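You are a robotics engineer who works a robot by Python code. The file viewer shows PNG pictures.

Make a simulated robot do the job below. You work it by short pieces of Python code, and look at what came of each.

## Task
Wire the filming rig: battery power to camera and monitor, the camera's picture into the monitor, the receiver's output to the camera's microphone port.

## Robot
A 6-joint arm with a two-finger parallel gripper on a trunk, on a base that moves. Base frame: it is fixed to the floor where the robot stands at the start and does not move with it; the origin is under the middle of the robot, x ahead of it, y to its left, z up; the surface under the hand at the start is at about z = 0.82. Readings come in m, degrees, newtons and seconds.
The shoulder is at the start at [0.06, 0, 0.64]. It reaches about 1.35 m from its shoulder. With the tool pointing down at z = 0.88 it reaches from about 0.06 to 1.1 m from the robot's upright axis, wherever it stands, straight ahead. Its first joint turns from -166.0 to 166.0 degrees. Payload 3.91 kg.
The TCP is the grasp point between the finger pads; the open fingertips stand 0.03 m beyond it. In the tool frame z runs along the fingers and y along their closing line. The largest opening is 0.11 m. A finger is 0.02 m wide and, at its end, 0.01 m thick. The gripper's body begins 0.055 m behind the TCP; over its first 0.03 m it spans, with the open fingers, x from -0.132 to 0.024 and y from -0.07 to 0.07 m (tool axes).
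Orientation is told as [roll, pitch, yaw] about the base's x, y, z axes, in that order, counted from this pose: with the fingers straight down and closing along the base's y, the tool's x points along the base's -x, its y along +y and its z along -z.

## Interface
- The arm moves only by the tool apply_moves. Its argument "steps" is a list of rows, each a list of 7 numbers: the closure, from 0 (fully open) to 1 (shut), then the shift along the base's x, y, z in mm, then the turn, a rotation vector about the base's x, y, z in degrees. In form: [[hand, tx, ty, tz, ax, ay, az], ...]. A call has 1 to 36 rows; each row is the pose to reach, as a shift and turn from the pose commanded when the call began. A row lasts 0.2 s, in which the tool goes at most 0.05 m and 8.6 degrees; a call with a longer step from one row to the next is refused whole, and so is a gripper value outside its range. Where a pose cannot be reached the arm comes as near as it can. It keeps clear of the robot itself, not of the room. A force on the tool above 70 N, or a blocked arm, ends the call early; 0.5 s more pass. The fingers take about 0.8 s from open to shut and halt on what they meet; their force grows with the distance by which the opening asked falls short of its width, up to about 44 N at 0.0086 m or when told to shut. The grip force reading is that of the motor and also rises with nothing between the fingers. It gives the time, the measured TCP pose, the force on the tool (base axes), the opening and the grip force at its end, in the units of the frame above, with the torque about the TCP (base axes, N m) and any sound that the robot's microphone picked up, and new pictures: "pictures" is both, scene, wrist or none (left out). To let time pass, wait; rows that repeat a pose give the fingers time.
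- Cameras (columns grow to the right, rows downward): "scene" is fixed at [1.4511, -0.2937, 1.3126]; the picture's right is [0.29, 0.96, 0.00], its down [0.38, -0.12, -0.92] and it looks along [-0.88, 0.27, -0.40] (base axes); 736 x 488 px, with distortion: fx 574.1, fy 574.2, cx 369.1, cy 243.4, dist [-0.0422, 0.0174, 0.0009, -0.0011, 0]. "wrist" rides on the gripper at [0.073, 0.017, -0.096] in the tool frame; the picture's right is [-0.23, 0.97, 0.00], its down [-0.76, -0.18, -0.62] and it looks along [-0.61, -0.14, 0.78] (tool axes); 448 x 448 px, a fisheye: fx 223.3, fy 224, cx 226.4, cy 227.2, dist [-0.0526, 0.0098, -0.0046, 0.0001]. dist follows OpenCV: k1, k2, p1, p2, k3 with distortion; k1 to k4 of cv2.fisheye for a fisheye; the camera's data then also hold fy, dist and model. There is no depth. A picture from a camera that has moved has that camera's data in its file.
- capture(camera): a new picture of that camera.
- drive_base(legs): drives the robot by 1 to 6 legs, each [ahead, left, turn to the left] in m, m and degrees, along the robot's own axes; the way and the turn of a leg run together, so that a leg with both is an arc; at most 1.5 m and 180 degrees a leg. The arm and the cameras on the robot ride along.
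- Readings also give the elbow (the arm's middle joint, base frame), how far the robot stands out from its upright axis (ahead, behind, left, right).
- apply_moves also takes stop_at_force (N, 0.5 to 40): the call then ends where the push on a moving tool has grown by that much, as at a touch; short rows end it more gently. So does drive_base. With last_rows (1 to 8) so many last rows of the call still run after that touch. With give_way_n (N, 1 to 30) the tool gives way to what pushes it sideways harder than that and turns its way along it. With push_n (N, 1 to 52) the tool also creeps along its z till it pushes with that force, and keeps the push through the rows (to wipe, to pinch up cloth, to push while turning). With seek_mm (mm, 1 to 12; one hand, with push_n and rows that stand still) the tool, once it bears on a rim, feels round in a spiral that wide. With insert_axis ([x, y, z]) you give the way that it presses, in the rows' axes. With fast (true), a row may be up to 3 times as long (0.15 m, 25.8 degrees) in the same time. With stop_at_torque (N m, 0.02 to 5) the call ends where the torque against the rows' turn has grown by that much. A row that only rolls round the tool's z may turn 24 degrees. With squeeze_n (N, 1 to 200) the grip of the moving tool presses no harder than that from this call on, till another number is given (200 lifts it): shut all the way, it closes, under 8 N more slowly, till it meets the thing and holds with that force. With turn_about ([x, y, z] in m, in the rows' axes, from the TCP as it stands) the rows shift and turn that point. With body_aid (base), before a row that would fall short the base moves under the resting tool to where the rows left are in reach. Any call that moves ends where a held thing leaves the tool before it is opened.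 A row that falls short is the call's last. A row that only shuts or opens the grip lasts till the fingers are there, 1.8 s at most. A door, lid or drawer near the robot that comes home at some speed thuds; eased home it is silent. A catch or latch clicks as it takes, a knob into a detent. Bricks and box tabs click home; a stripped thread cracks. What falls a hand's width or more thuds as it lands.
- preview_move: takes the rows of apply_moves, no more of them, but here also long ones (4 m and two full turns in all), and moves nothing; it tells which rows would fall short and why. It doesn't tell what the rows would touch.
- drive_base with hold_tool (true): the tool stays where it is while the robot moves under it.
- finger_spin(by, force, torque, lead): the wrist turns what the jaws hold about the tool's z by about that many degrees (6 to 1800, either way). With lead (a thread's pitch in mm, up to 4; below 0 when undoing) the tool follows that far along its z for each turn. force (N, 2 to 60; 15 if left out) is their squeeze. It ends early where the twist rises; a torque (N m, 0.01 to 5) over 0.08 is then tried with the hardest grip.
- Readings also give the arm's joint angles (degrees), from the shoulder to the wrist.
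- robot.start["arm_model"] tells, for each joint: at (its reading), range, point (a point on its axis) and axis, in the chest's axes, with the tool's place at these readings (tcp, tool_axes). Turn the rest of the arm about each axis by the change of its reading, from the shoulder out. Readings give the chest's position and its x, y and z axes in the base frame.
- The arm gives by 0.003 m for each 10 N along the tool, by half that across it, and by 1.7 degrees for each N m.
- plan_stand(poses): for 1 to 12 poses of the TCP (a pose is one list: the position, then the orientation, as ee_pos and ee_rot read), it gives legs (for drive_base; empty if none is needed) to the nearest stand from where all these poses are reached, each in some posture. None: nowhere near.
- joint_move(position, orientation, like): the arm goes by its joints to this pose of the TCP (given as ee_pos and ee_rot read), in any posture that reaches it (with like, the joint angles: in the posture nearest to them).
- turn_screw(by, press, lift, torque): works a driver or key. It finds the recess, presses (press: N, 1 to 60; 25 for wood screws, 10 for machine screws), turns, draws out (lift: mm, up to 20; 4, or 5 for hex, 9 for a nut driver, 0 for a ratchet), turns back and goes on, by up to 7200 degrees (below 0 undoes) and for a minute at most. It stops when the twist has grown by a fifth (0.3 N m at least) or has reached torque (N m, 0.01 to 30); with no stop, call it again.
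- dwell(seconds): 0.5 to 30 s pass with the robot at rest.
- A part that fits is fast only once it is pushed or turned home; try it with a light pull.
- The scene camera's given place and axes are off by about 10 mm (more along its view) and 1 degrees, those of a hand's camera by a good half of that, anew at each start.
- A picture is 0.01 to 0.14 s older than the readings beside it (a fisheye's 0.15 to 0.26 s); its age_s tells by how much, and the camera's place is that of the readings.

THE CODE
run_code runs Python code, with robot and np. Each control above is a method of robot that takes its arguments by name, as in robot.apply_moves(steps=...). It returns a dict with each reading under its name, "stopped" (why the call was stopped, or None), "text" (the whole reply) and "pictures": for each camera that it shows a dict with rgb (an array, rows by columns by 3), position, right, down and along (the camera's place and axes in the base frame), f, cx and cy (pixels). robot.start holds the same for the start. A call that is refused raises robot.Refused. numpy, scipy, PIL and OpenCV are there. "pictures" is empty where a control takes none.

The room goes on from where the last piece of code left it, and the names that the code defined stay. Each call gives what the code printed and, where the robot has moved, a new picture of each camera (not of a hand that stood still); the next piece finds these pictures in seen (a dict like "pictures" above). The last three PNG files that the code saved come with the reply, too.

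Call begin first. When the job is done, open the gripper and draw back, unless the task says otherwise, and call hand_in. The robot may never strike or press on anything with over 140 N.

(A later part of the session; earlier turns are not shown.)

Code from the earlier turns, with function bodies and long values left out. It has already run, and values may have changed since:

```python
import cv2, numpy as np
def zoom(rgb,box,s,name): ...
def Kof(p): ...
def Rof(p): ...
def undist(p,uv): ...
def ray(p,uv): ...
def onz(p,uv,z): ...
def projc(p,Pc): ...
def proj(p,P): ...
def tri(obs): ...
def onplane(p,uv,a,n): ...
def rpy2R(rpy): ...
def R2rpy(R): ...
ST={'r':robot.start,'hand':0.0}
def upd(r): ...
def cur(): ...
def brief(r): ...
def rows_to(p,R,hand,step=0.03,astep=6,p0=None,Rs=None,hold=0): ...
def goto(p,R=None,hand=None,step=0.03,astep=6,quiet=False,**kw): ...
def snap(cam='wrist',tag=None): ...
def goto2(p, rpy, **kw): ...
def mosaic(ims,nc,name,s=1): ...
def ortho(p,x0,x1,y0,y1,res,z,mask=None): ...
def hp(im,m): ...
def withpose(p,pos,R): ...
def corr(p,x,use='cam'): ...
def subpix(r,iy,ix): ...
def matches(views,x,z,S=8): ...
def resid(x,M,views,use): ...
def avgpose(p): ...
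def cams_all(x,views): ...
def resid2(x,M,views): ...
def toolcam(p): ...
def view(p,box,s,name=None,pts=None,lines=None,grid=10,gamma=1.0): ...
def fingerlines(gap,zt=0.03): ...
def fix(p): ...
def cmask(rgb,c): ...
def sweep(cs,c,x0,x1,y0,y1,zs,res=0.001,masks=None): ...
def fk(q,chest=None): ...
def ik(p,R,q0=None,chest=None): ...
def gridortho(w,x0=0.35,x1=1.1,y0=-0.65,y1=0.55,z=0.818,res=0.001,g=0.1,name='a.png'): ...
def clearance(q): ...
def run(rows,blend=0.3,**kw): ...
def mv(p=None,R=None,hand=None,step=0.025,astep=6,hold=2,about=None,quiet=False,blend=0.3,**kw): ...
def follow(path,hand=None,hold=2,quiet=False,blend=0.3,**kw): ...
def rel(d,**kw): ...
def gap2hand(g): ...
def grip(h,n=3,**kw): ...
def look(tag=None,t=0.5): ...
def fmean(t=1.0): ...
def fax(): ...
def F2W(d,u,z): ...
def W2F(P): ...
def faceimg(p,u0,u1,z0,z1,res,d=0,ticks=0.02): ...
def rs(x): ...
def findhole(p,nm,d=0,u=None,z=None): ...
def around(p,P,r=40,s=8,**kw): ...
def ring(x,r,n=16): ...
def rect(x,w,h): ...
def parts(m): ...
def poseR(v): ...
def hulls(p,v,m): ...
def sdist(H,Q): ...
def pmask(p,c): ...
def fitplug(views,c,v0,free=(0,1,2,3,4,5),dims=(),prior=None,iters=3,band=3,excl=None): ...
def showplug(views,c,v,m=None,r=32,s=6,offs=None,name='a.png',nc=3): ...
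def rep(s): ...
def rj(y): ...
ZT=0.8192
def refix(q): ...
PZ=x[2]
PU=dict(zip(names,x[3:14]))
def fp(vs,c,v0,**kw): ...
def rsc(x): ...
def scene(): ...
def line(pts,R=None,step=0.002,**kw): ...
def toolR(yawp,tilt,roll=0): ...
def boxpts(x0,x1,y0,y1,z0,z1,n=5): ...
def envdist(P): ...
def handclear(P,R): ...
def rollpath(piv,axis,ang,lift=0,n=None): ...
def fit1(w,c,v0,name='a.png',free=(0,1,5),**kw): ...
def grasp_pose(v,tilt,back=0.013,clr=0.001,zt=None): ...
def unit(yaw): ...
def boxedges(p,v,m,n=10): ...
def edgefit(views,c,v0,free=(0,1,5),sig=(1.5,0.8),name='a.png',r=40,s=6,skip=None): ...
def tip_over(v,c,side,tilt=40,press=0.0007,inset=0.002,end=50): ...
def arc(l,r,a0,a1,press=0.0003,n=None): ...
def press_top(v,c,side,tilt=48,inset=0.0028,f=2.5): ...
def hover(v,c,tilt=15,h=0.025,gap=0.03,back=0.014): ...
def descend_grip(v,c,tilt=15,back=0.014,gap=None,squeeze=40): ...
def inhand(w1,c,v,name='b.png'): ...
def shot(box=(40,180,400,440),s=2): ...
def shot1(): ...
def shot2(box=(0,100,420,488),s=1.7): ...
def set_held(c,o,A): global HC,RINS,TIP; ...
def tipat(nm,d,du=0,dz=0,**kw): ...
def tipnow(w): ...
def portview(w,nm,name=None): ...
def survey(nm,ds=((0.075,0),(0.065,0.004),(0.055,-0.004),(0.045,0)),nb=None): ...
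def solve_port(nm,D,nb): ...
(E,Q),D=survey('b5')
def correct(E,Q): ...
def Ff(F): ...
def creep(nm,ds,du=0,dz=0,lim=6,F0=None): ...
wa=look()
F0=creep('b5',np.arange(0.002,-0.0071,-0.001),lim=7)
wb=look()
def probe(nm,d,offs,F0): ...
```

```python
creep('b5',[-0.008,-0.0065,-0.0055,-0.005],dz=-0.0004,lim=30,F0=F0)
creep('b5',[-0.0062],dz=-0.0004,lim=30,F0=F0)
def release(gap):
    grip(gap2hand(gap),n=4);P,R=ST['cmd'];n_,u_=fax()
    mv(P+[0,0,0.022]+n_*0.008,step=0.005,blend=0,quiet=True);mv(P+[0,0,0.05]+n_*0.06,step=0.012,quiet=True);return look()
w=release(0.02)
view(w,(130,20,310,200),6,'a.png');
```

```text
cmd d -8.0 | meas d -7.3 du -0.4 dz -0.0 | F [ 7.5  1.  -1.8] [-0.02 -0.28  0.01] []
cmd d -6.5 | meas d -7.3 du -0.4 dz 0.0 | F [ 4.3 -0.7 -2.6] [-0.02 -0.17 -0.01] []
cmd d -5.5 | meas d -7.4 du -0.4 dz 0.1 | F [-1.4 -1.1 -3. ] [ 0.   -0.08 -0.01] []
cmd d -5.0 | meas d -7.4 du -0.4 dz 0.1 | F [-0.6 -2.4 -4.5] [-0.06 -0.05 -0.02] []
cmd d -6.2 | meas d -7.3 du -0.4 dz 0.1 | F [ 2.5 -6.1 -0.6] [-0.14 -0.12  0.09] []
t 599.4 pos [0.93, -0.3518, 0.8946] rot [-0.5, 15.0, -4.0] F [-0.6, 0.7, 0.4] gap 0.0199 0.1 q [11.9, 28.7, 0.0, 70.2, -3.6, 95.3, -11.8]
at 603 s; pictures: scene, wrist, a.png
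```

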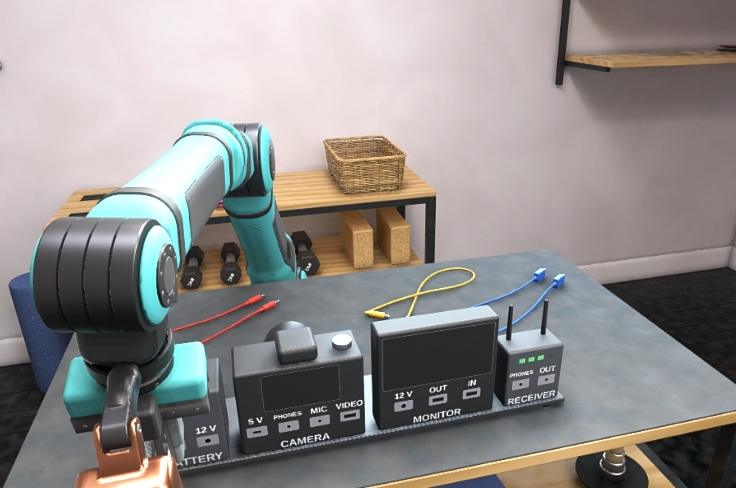

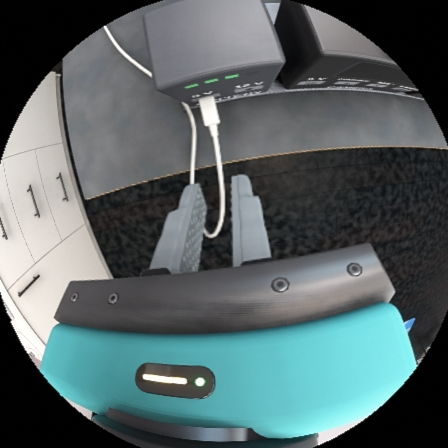

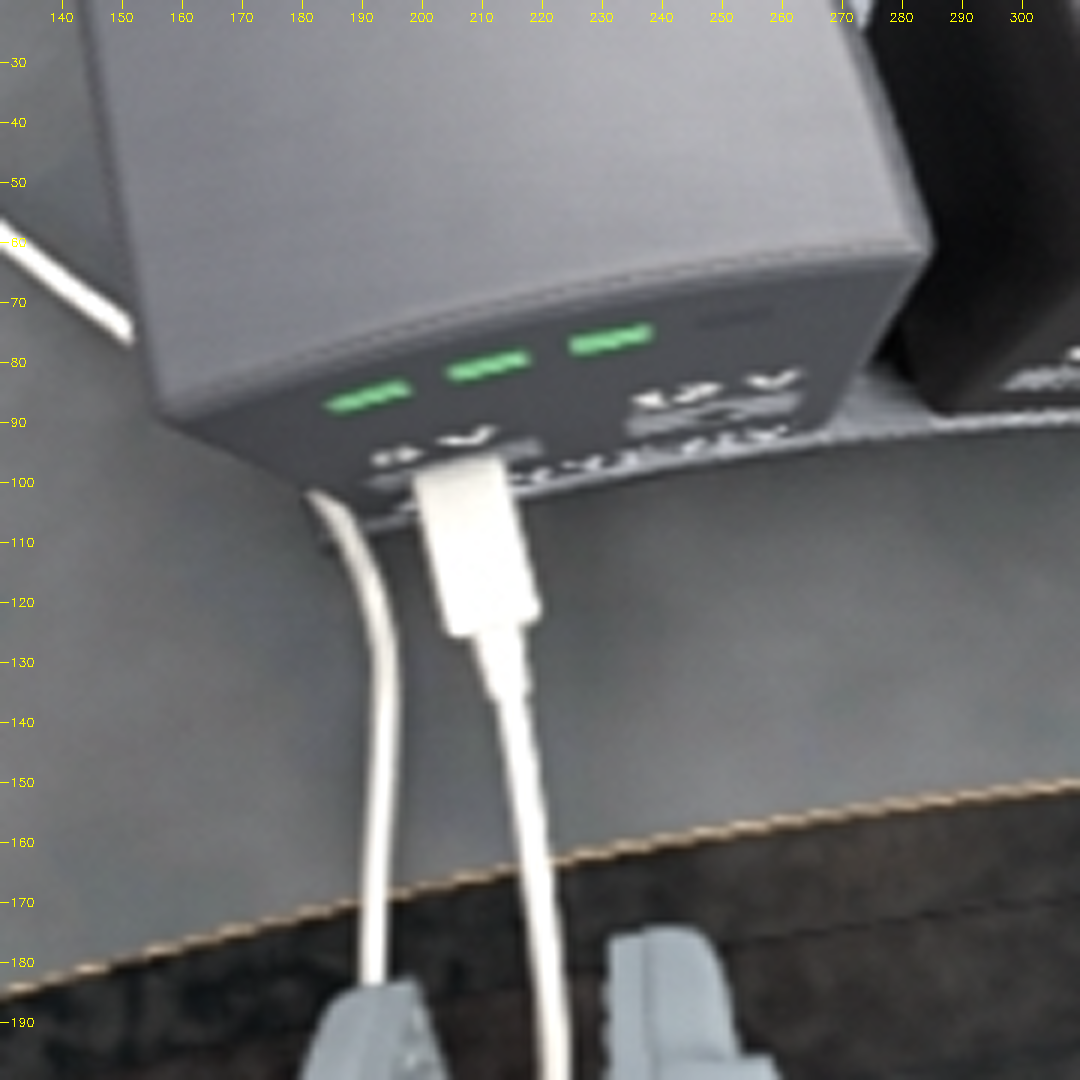

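```python
mv([0.99,-0.38,1.02],[0,0,0],hand=0,quiet=True);mv([0.78,-0.45,1.02],quiet=True);mv([0.74,-0.46,0.95],[0,5,0],quiet=True);w=look()
gridortho(w,0.58,0.95,-0.58,-0.25,ZT+0.004,0.0004,g=0.02);
s=scene();view(s,(40,330,260,488),5,'b.png',grid=20);
```

```text
at 609 s; pictures: scene, wrist, a.png, b.png
```

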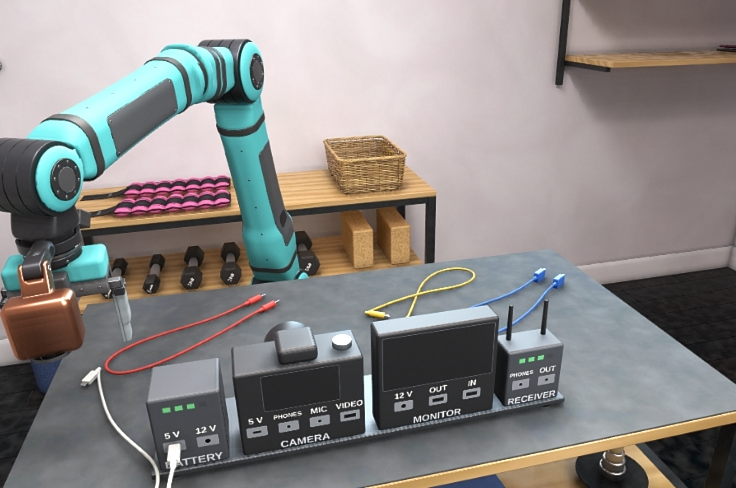

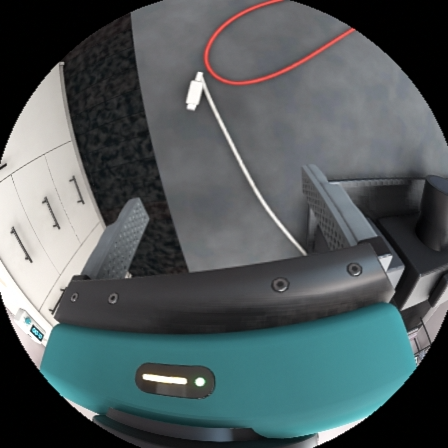

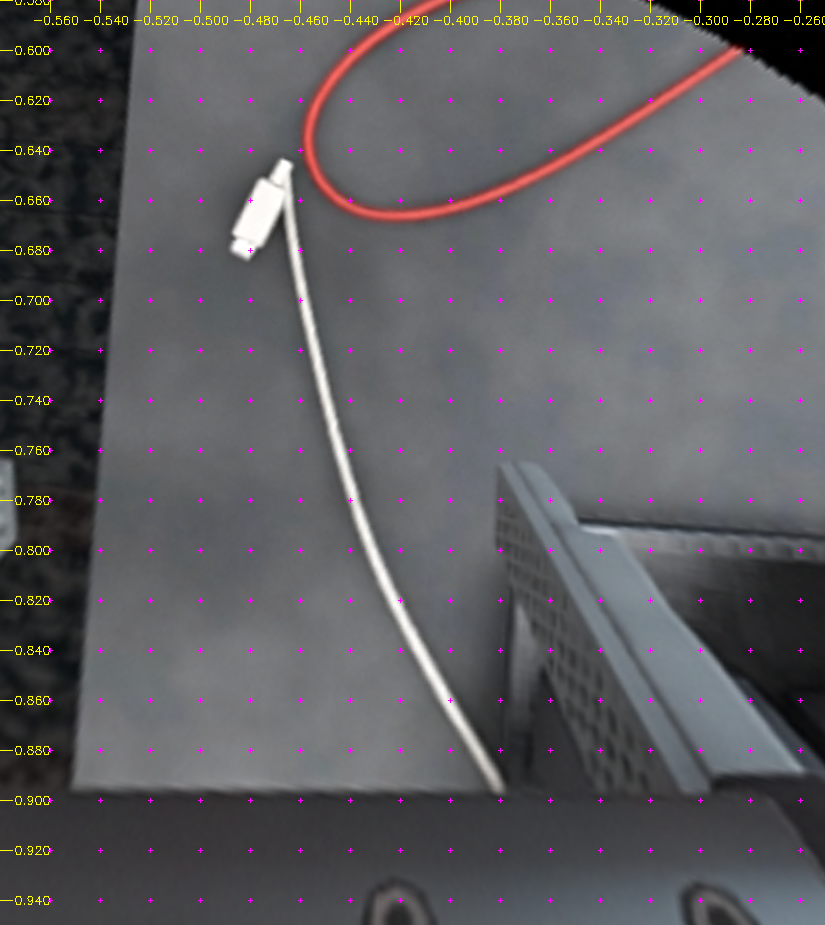

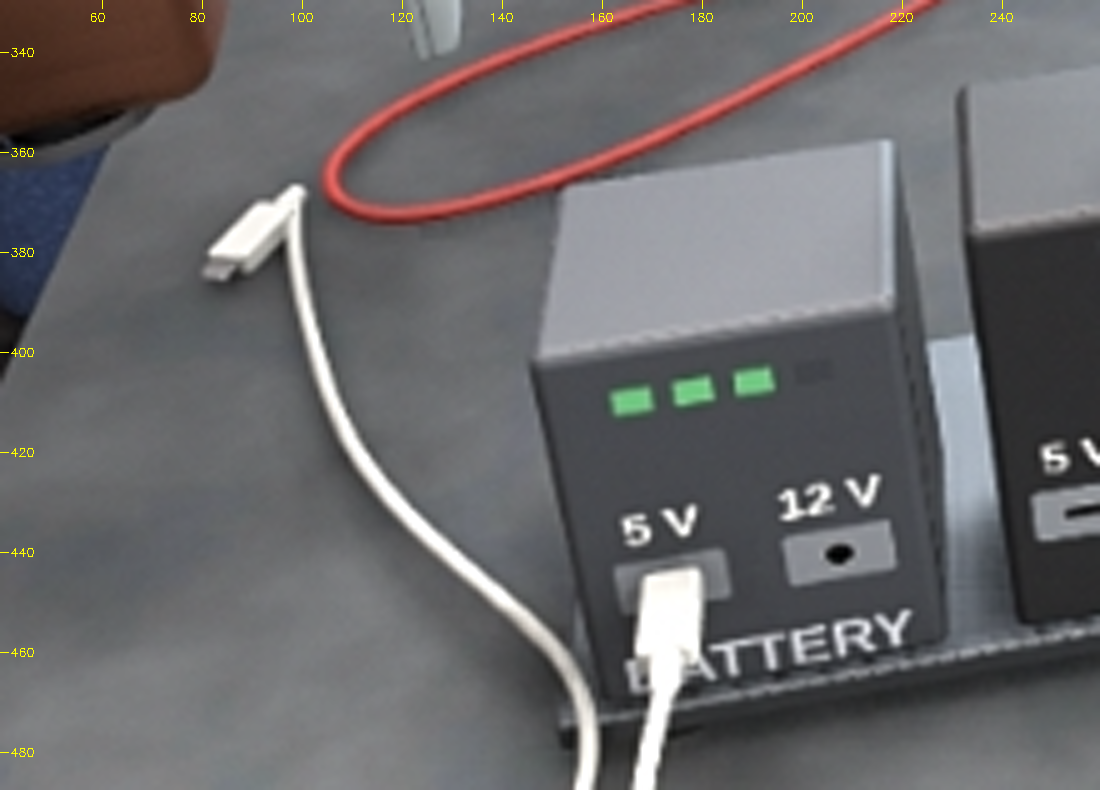

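```python
def touch_down(f=2.5,step=0.0004,n=14):
    F0=fmean(1.0)
    for i in range(n):
        rel([0,0,-step],quiet=True,blend=0);F=fmean(0.7)-F0
        if F[2]>f: return i,F
    return None,F
v1=fit1(w,'w',[0.676,-0.482,0.8228,0,0,-27],name=None)
c=v1[:3]-unit(v1[5])*0.012;c[2]=ZT+0.0072
FT=[0,0,0.03]
mv(c+[0,0,0.03],[0,0,110],about=FT,hand=1.0,quiet=True,hold=3);wa=look()
v1=fit1(wa,'w',v1,name='b.png',excl=lambda k,p,Q:Q[:,1]>174)
print(ST['r']['joint angles'])
```

```text
w [  0.6749  -0.4811   0.8228   0.       0.     -28.1831] 0.59
w [  0.6757  -0.4793   0.8228   0.       0.     -28.7384] 0.52
[30.5, 5.2, 0.0, 103.3, 0.2, 71.4, -144.6]
at 614 s; pictures: scene, wrist, b.png
```

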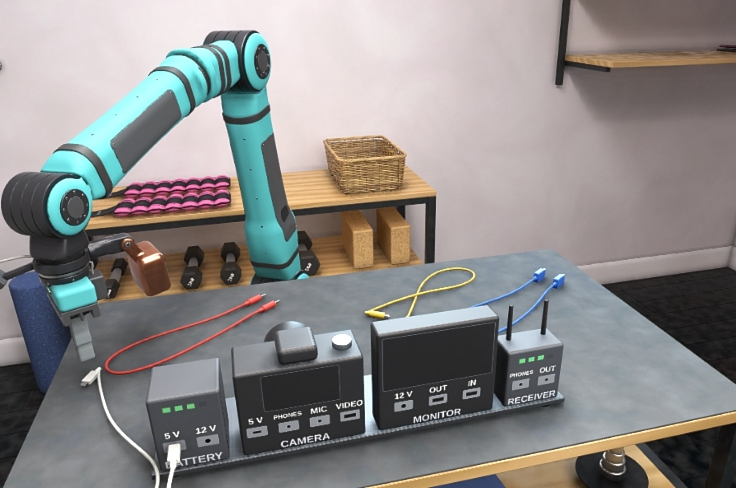

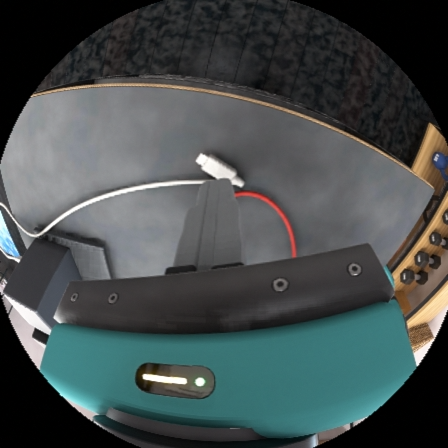

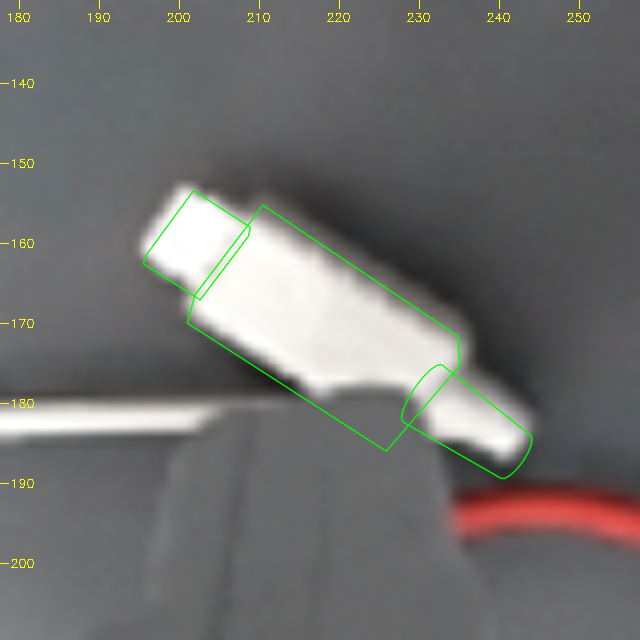

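```python
c=v1[:3]-unit(v1[5])*0.011;c[2]=ZT+0.0072
mv(c+[0,0,0.002],about=FT,step=0.005,quiet=True,blend=0)
print(touch_down(2.2))
piv=v1[:3]-unit(v1[5])*0.022
follow(rollpath(piv,[0,0,1],-80),blend=0);wb=look()
rel([0,0,0.03],step=0.005,quiet=True);wc=look(t=1.0)
mosaic([view(p,(140,100,300,240),4) for p in(wb,wc)],2,'a.png')
```

```text
(4, array([-1.8, -0.2,  2.9]))
t 628.7 pos [0.6514, -0.4778, 0.858] rot [0.1, -0.2, 30.1] F [0.7, -0.2, 1.8] gap 0.0001 34.1 q [31.6, 5.2, 0.0, 106.6, 0.3, 68.0, -65.6]
at 632 s; pictures: scene, wrist, a.png
```

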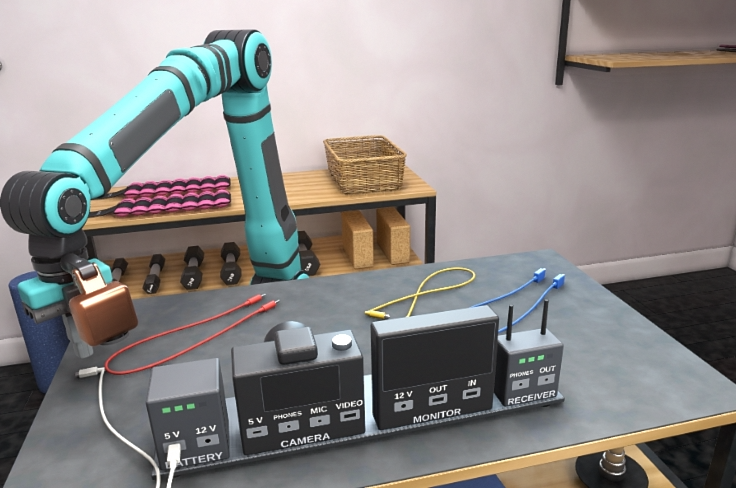

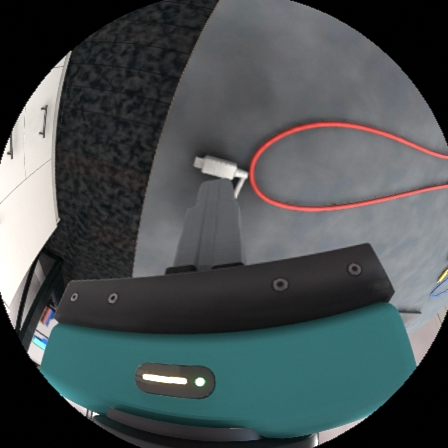

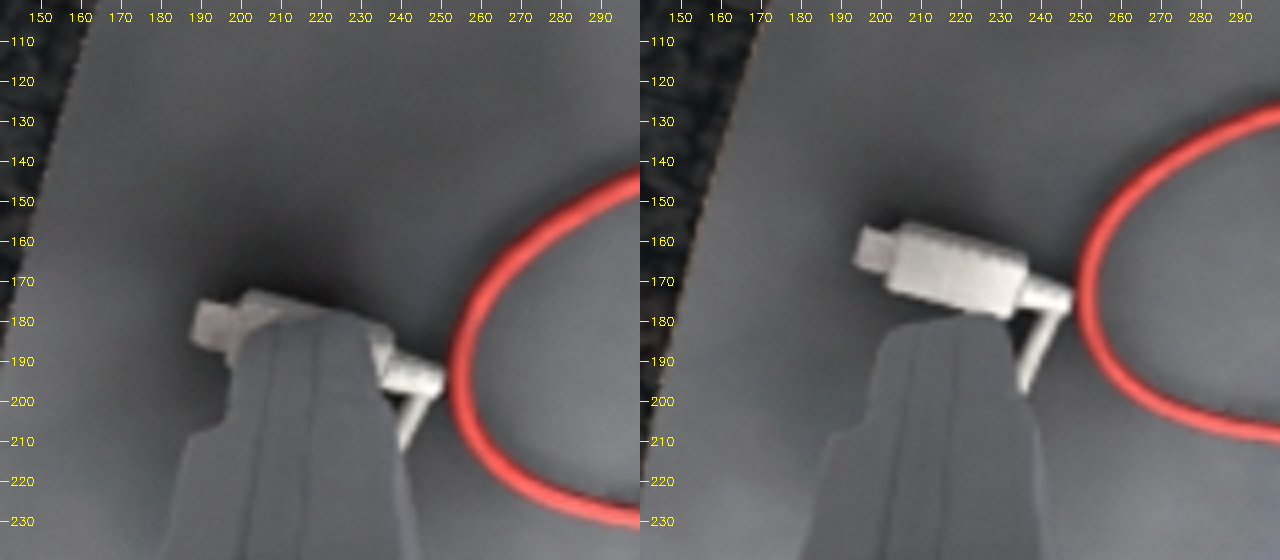

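```python
X=onz(wc,[(203.5,164.5),(234.5,171)],0.826);yw=np.degrees(np.arctan2(*(X[0]-X[1])[1::-1]));print(X,yw)
v1=fit1(wc,'w',[X[0,0],X[0,1],0.8228,0,0,yw],name=None,excl=lambda k,p,Q:Q[:,1]>175)
w=hover(v1,'w');v1=fit1(w,'w',v1,name='b.png')
w0,w1=descend_grip(v1,'w')
HO,HA=inhand(w1,'w',v1,name='c.png')
rel([0,0,0.02],step=0.006,blend=0);w2=look()
mosaic([view(p,(170,135,260,225),6) for p in(w0,w1,w2)],3,'a.png')
```

```text
[[ 0.6489 -0.4924  0.826 ]
 [ 0.6469 -0.4681  0.826 ]] -85.49589740622477
w [  0.6506  -0.4914   0.8228   0.       0.     -87.4548] 0.63
w [  0.6499  -0.492    0.8228   0.       0.     -89.0733] 0.36
touch after 4 [ 1.5 -0.7  2. ] cmd above nominal 0.00080606060606081
t 649.1 pos [0.6486, -0.4701, 0.8516] rot [0.1, 14.9, 91.1] F [0.2, -1.3, 0.0] gap 0.0118 44.7 q [26.8, 2.3, 0.0, 111.4, -14.7, 59.0, -114.9]  
front centre in tool [ 0.0143 -0.0003  0.0338] axis [ 0.9663 -0.0002  0.2575] 0.4007891967216457
t 651.0 pos [0.6501, -0.4705, 0.8715] rot [0.2, 14.9, 91.1] F [0.6, 0.8, -0.4] gap 0.0118 43.9 q [26.7, 1.8, 0.0, 109.8, -14.5, 61.1, -115.4]
at 651 s; pictures: scene, wrist, b.png, c.png, a.png
```

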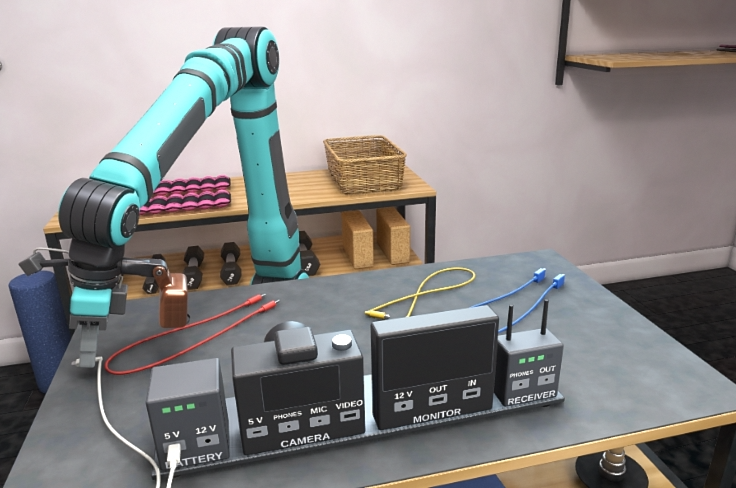

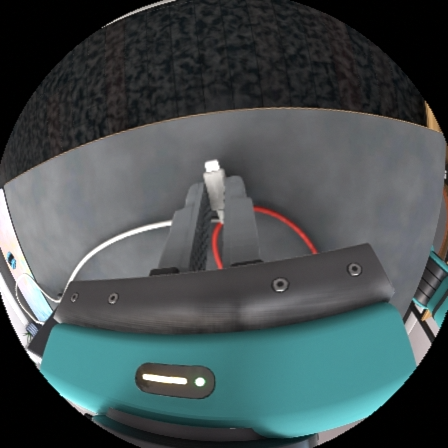

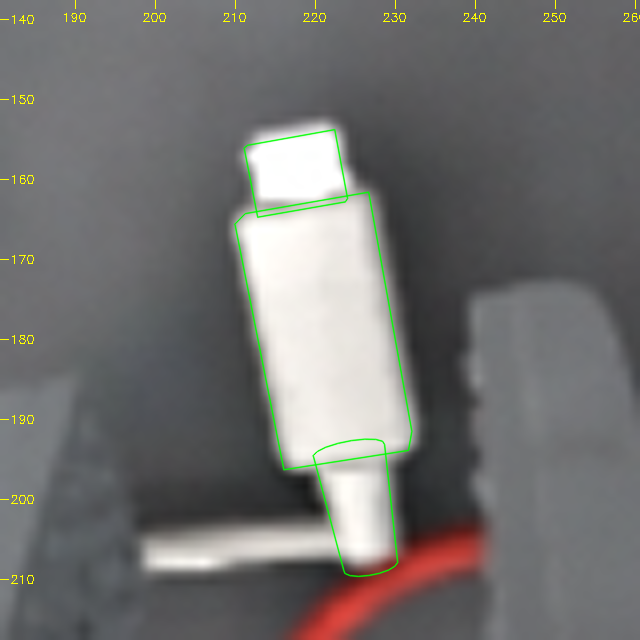

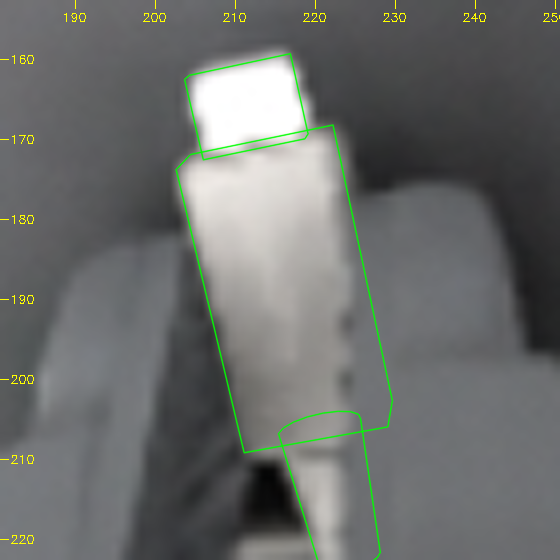

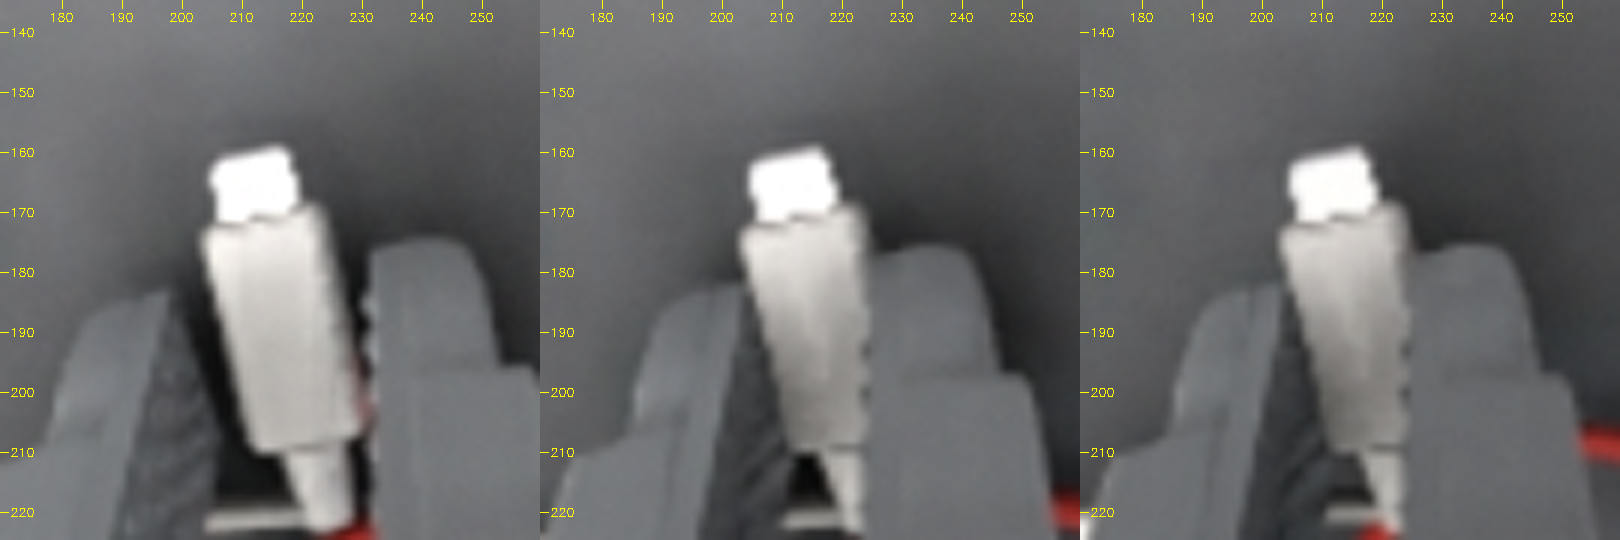

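```python
set_held('w',HO,HA);ims=[]
mv([0.70,-0.46,0.96],toolR(220,5),step=0.015,quiet=True)
mv([0.88,-0.46,1.0],toolR(200,0),step=0.015,quiet=True);ims.append(shot2())
mv([1.02,-0.42,0.99],toolR(180,0),step=0.015,quiet=True);ims.append(shot2())
mv([1.05,-0.25,0.99],toolR(176,0),step=0.015,quiet=True);ims.append(shot2())
mv([1.04,-0.12,0.97],toolR(176,5),step=0.015,quiet=True);ims.append(shot2())
brief(ST['r']);mosaic(ims,2,'a.png')
```

```text
TIP [0.0208 0.     0.0355] tilt 14.923679295136546
t 667.5 pos [1.0395, -0.1187, 0.9701] rot [0.2, 5.0, -3.9] F [-0.6, -0.9, -0.5] gap 0.0118 44.0 q [-3.5, 34.0, 0.0, 53.2, 0.5, 97.5, 3.7]
at 668 s; pictures: scene, wrist, a.png
```

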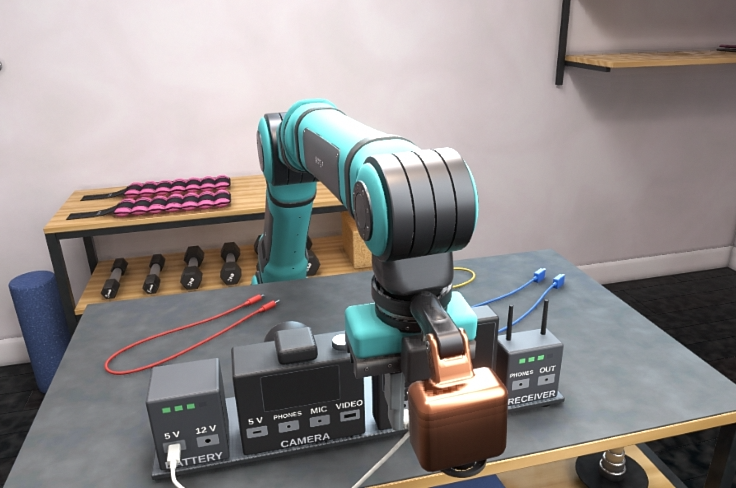

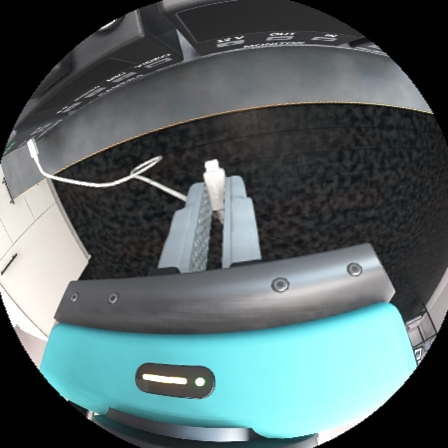

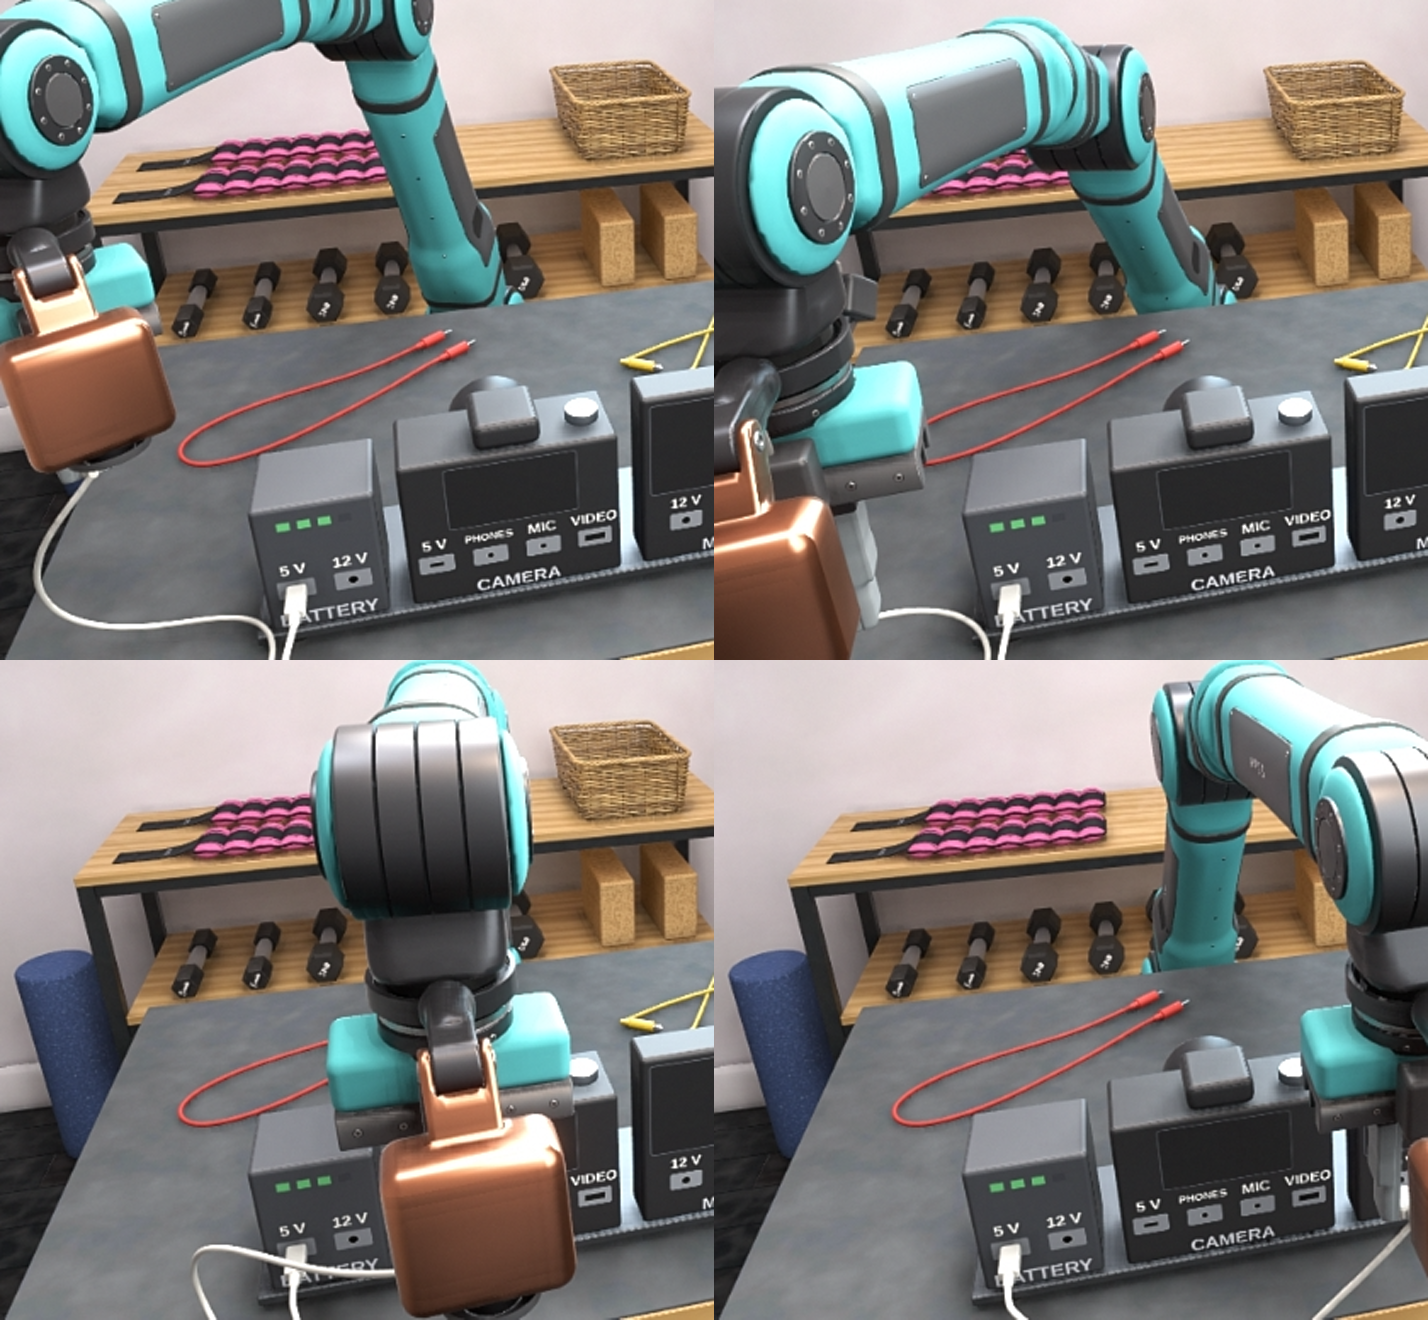

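```python
tipat('c5',0.08,0.03,0.03,step=0.012,quiet=True);tipat('c5',0.078,step=0.008,blend=0.4,quiet=True)
(E,Q),D=survey('c5');correct(E,Q);print('clear',handclear(F2W(-0.008,PU['c5'],PZ)-RINS@TIP,RINS))
tipat('c5',0.015,step=0.006,blend=0,quiet=True);wa=look()
tipat('c5',0.003,step=0.003,blend=0,quiet=True)
F0=creep('c5',np.arange(0.002,-0.0041,-0.001),dz=-0.0003,lim=8)
mosaic([view(p,(140,60,290,220),4) for p in(D[-1][0],wa)],2,'a.png')
```

```text
kin: true-cmd [0.42 0.15 0.84] sd [0.54 0.86 0.85] rot [-0.15  0.28 -0.1 ]
vision 15 tip true-cmd (d,u,z) mm [-0.12  0.26  0.8 ] sd [0.14 0.18 0.29] res 8.4
prior 15 tip true-cmd (d,u,z) mm [-0.1   0.26  0.83] sd [0.14 0.17 0.27] res 8.4
clear 0.011207359466199378
cmd d 2.0 | meas d 2.0 du -1.3 dz -0.9 | F [ 0.7 -0.1  1.1] [-0.03 -0.01  0.  ] []
cmd d 1.0 | meas d 0.9 du -1.9 dz 0.4 | F [2.  0.7 0.8] [0.   0.01 0.01] []
cmd d 0.0 | meas d -0.4 du 1.3 dz 0.1 | F [ 1.8 -0.8  1.7] [-0.06 -0.01  0.04] []
cmd d -1.0 | meas d -0.4 du -0.4 dz -0.1 | F [ 2.6 -0.9  0.5] [-0.02 -0.05  0.  ] []
cmd d -2.0 | meas d -0.3 du -0.3 dz -0.8 | F [ 7.  -0.7  0.7] [-0.03 -0.12  0.06] []
cmd d -3.0 | meas d -0.7 du -0.5 dz -0.8 | F [ 7.6 -0.6  0.8] [ 0.02 -0.15  0.  ] []
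cmd d -4.0 | meas d -1.1 du 0.3 dz 0.2 | F [ 9.2 -2.4  0.5] [-0.01 -0.19  0.02] []
at 693 s; pictures: scene, wrist, a.png
```

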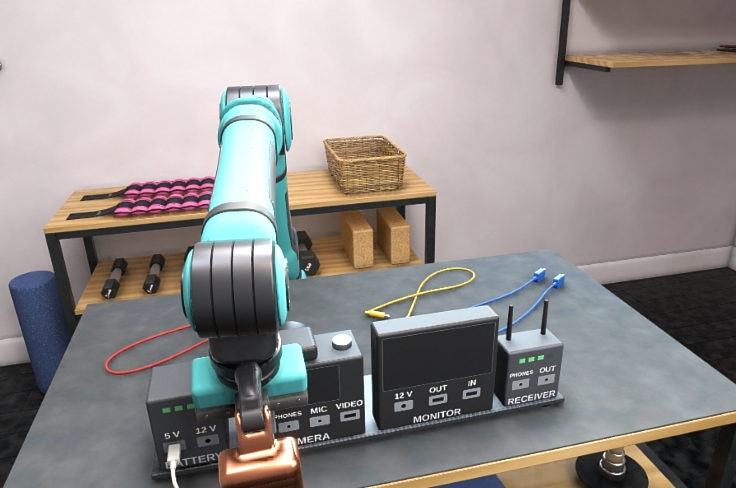

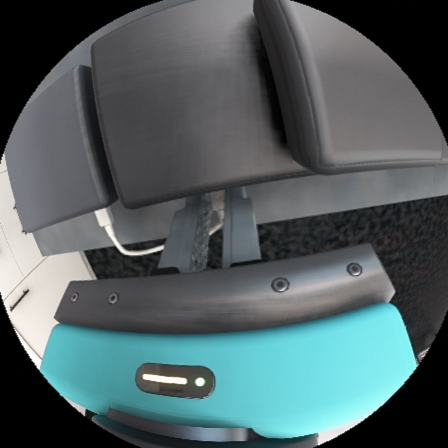

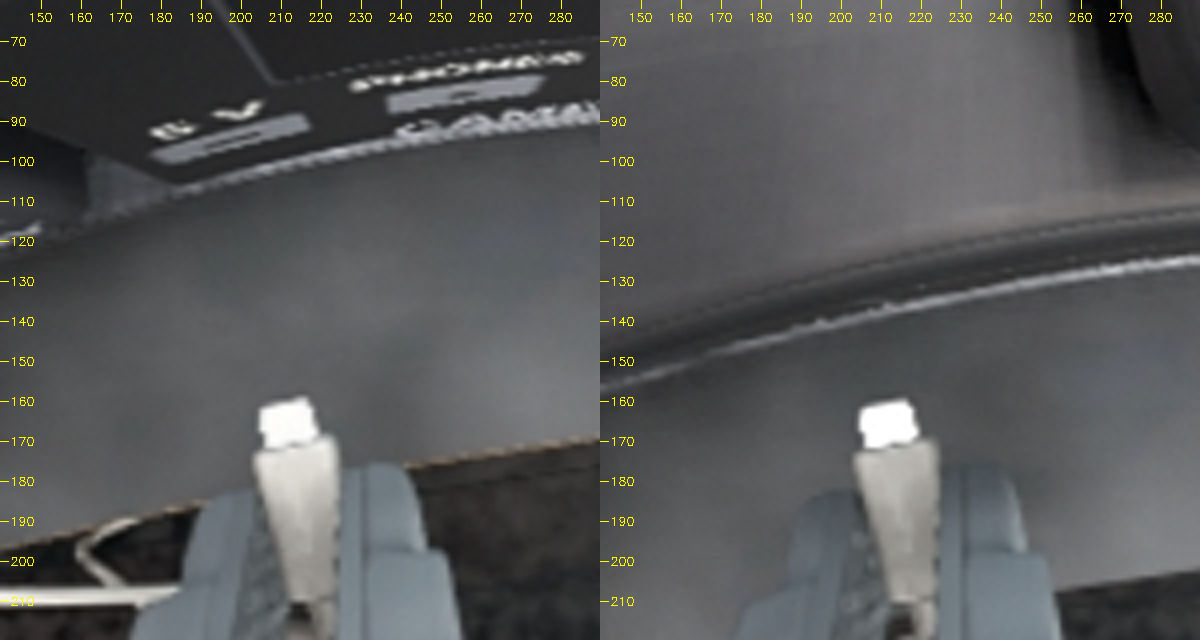

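```python
creep('c5',np.arange(-0.005,-0.0131,-0.001),dz=-0.0003,lim=15,F0=F0);
```

```text
cmd d -5.0 | meas d -2.3 du 0.2 dz -0.2 | F [10.9 -2.6  1.1] [-0.07 -0.26  0.07] []
cmd d -6.0 | meas d -2.5 du 0.2 dz -0.3 | F [11.1 -2.8  1.3] [-0.04 -0.3   0.04] []
cmd d -7.0 | meas d -4.7 du -1.3 dz -0.9 | F [ 9.7 -2.   2.8] [-0.1  -0.12  0.08] []
cmd d -8.0 | meas d -4.9 du -0.0 dz -1.7 | F [10.  -3.3  1.4] [-0.09 -0.21  0.05] ['heard: snap']
cmd d -9.0 | meas d -6.3 du 0.0 dz -1.3 | F [10.3 -2.4  1.2] [-0.11 -0.21  0.07] []
cmd d -10.0 | meas d -6.4 du 0.2 dz -1.3 | F [17.7 -0.6  4.1] [-0.06 -0.31 -0.03] []
at 701 s; pictures: scene, wrist
```

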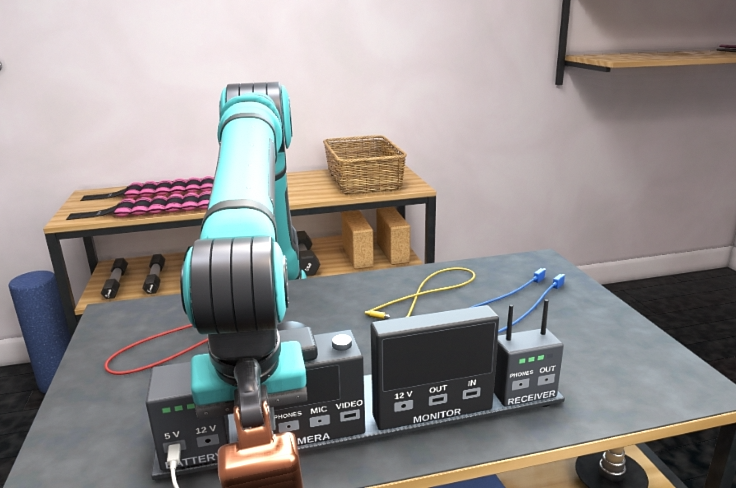

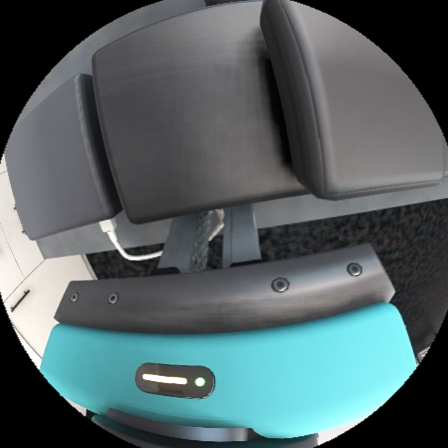

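```python
creep('c5',[-0.0108,-0.008,-0.0062,-0.0052],du=-0.0003,dz=-0.0002,lim=30,F0=F0);creep('c5',[-0.0063],du=-0.0003,dz=-0.0002,F0=F0)
w=release(0.02)
view(w,(90,20,310,240),5,'a.png');
```

```text
cmd d -10.8 | meas d -6.4 du 0.1 dz -1.3 | F [17.2 -1.   3.6] [-0.07 -0.34  0.02] []
cmd d -8.0 | meas d -6.4 du 0.0 dz -1.3 | F [ 8.6 -2.3  3.6] [-0.03 -0.14 -0.01] []
cmd d -6.2 | meas d -6.4 du 0.1 dz -1.3 | F [ 0.6 -0.4  1. ] [-0.01 -0.01 -0.02] []
cmd d -5.2 | meas d -6.4 du 0.0 dz -1.3 | F [-3.4  1.3  1.6] [ 0.05  0.13 -0.03] []
cmd d -6.3 | meas d -6.4 du 0.1 dz -1.2 | F [-0.9 -2.6  1. ] [-0.04  0.08  0.03] []
t 708.5 pos [0.9375, -0.2593, 0.8921] rot [0.1, 14.9, -3.8] F [0.4, -0.1, -0.7] gap 0.0198 0.0 q [6.0, 27.3, 0.0, 72.7, -1.3, 94.5, -5.9]
at 712 s; pictures: scene, wrist, a.png
```

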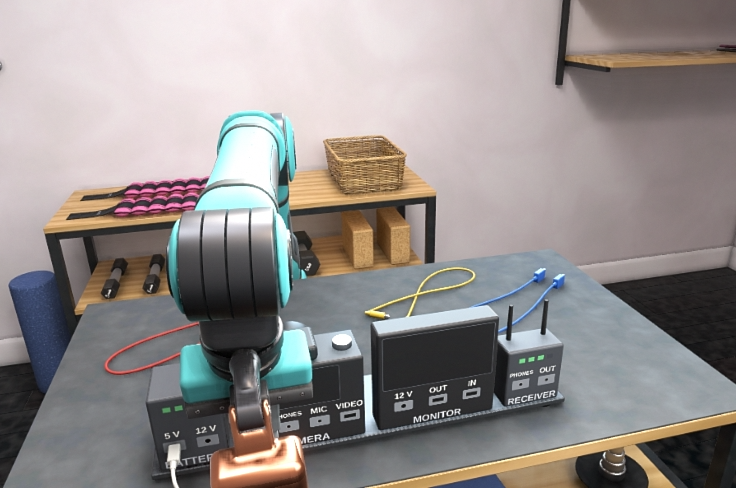

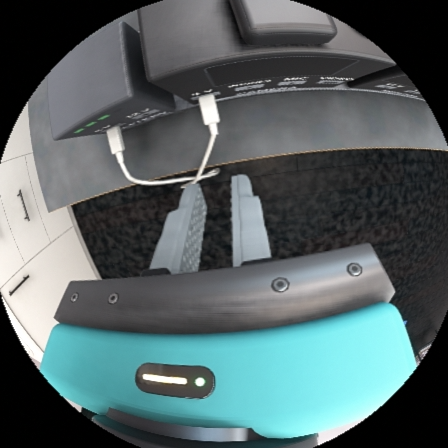

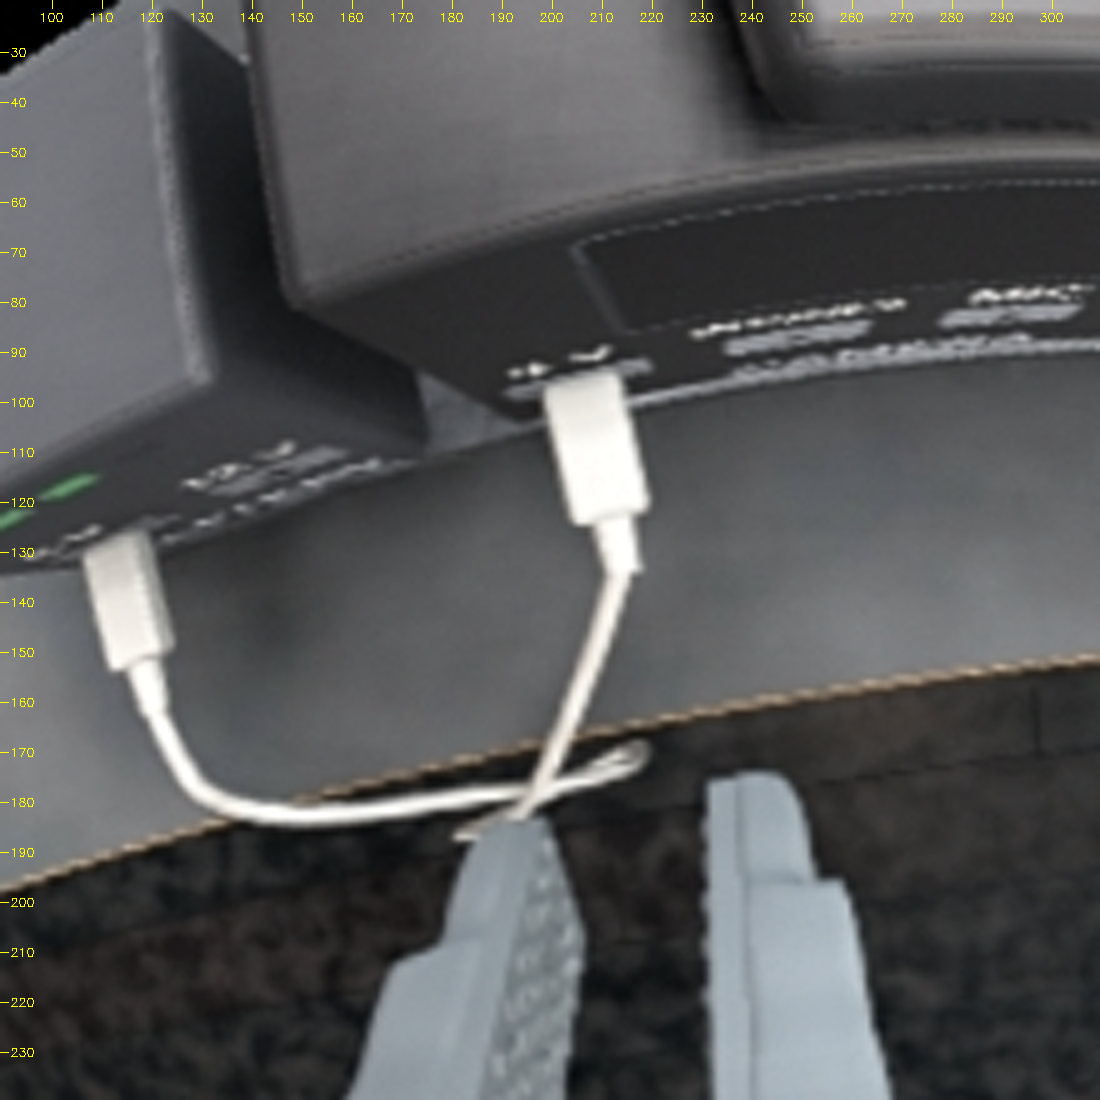

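```python
mv([1.0,-0.25,1.04],[0,0,0],hand=0,quiet=True);mv([0.72,0.0,1.04],quiet=True);mv([0.68,0.05,1.0],[0,10,0],quiet=True);w=look()
gridortho(w,0.46,0.84,-0.15,0.42,ZT+0.004,0.0005,g=0.05,name='b.png');
mv([0.64,-0.03,0.92],toolR(44,10),quiet=True)
y2=np.array([0.652,-0.012,ZT+0.0056,0,0,44.])
w=hover(y2,'y',tilt=13);y2=fit1(w,'y',y2)
```

```text
y [ 0.6554 -0.0387  0.8248  0.      0.     -5.8161] 1.87
at 727 s; pictures: scene, wrist, b.png, a.png
```

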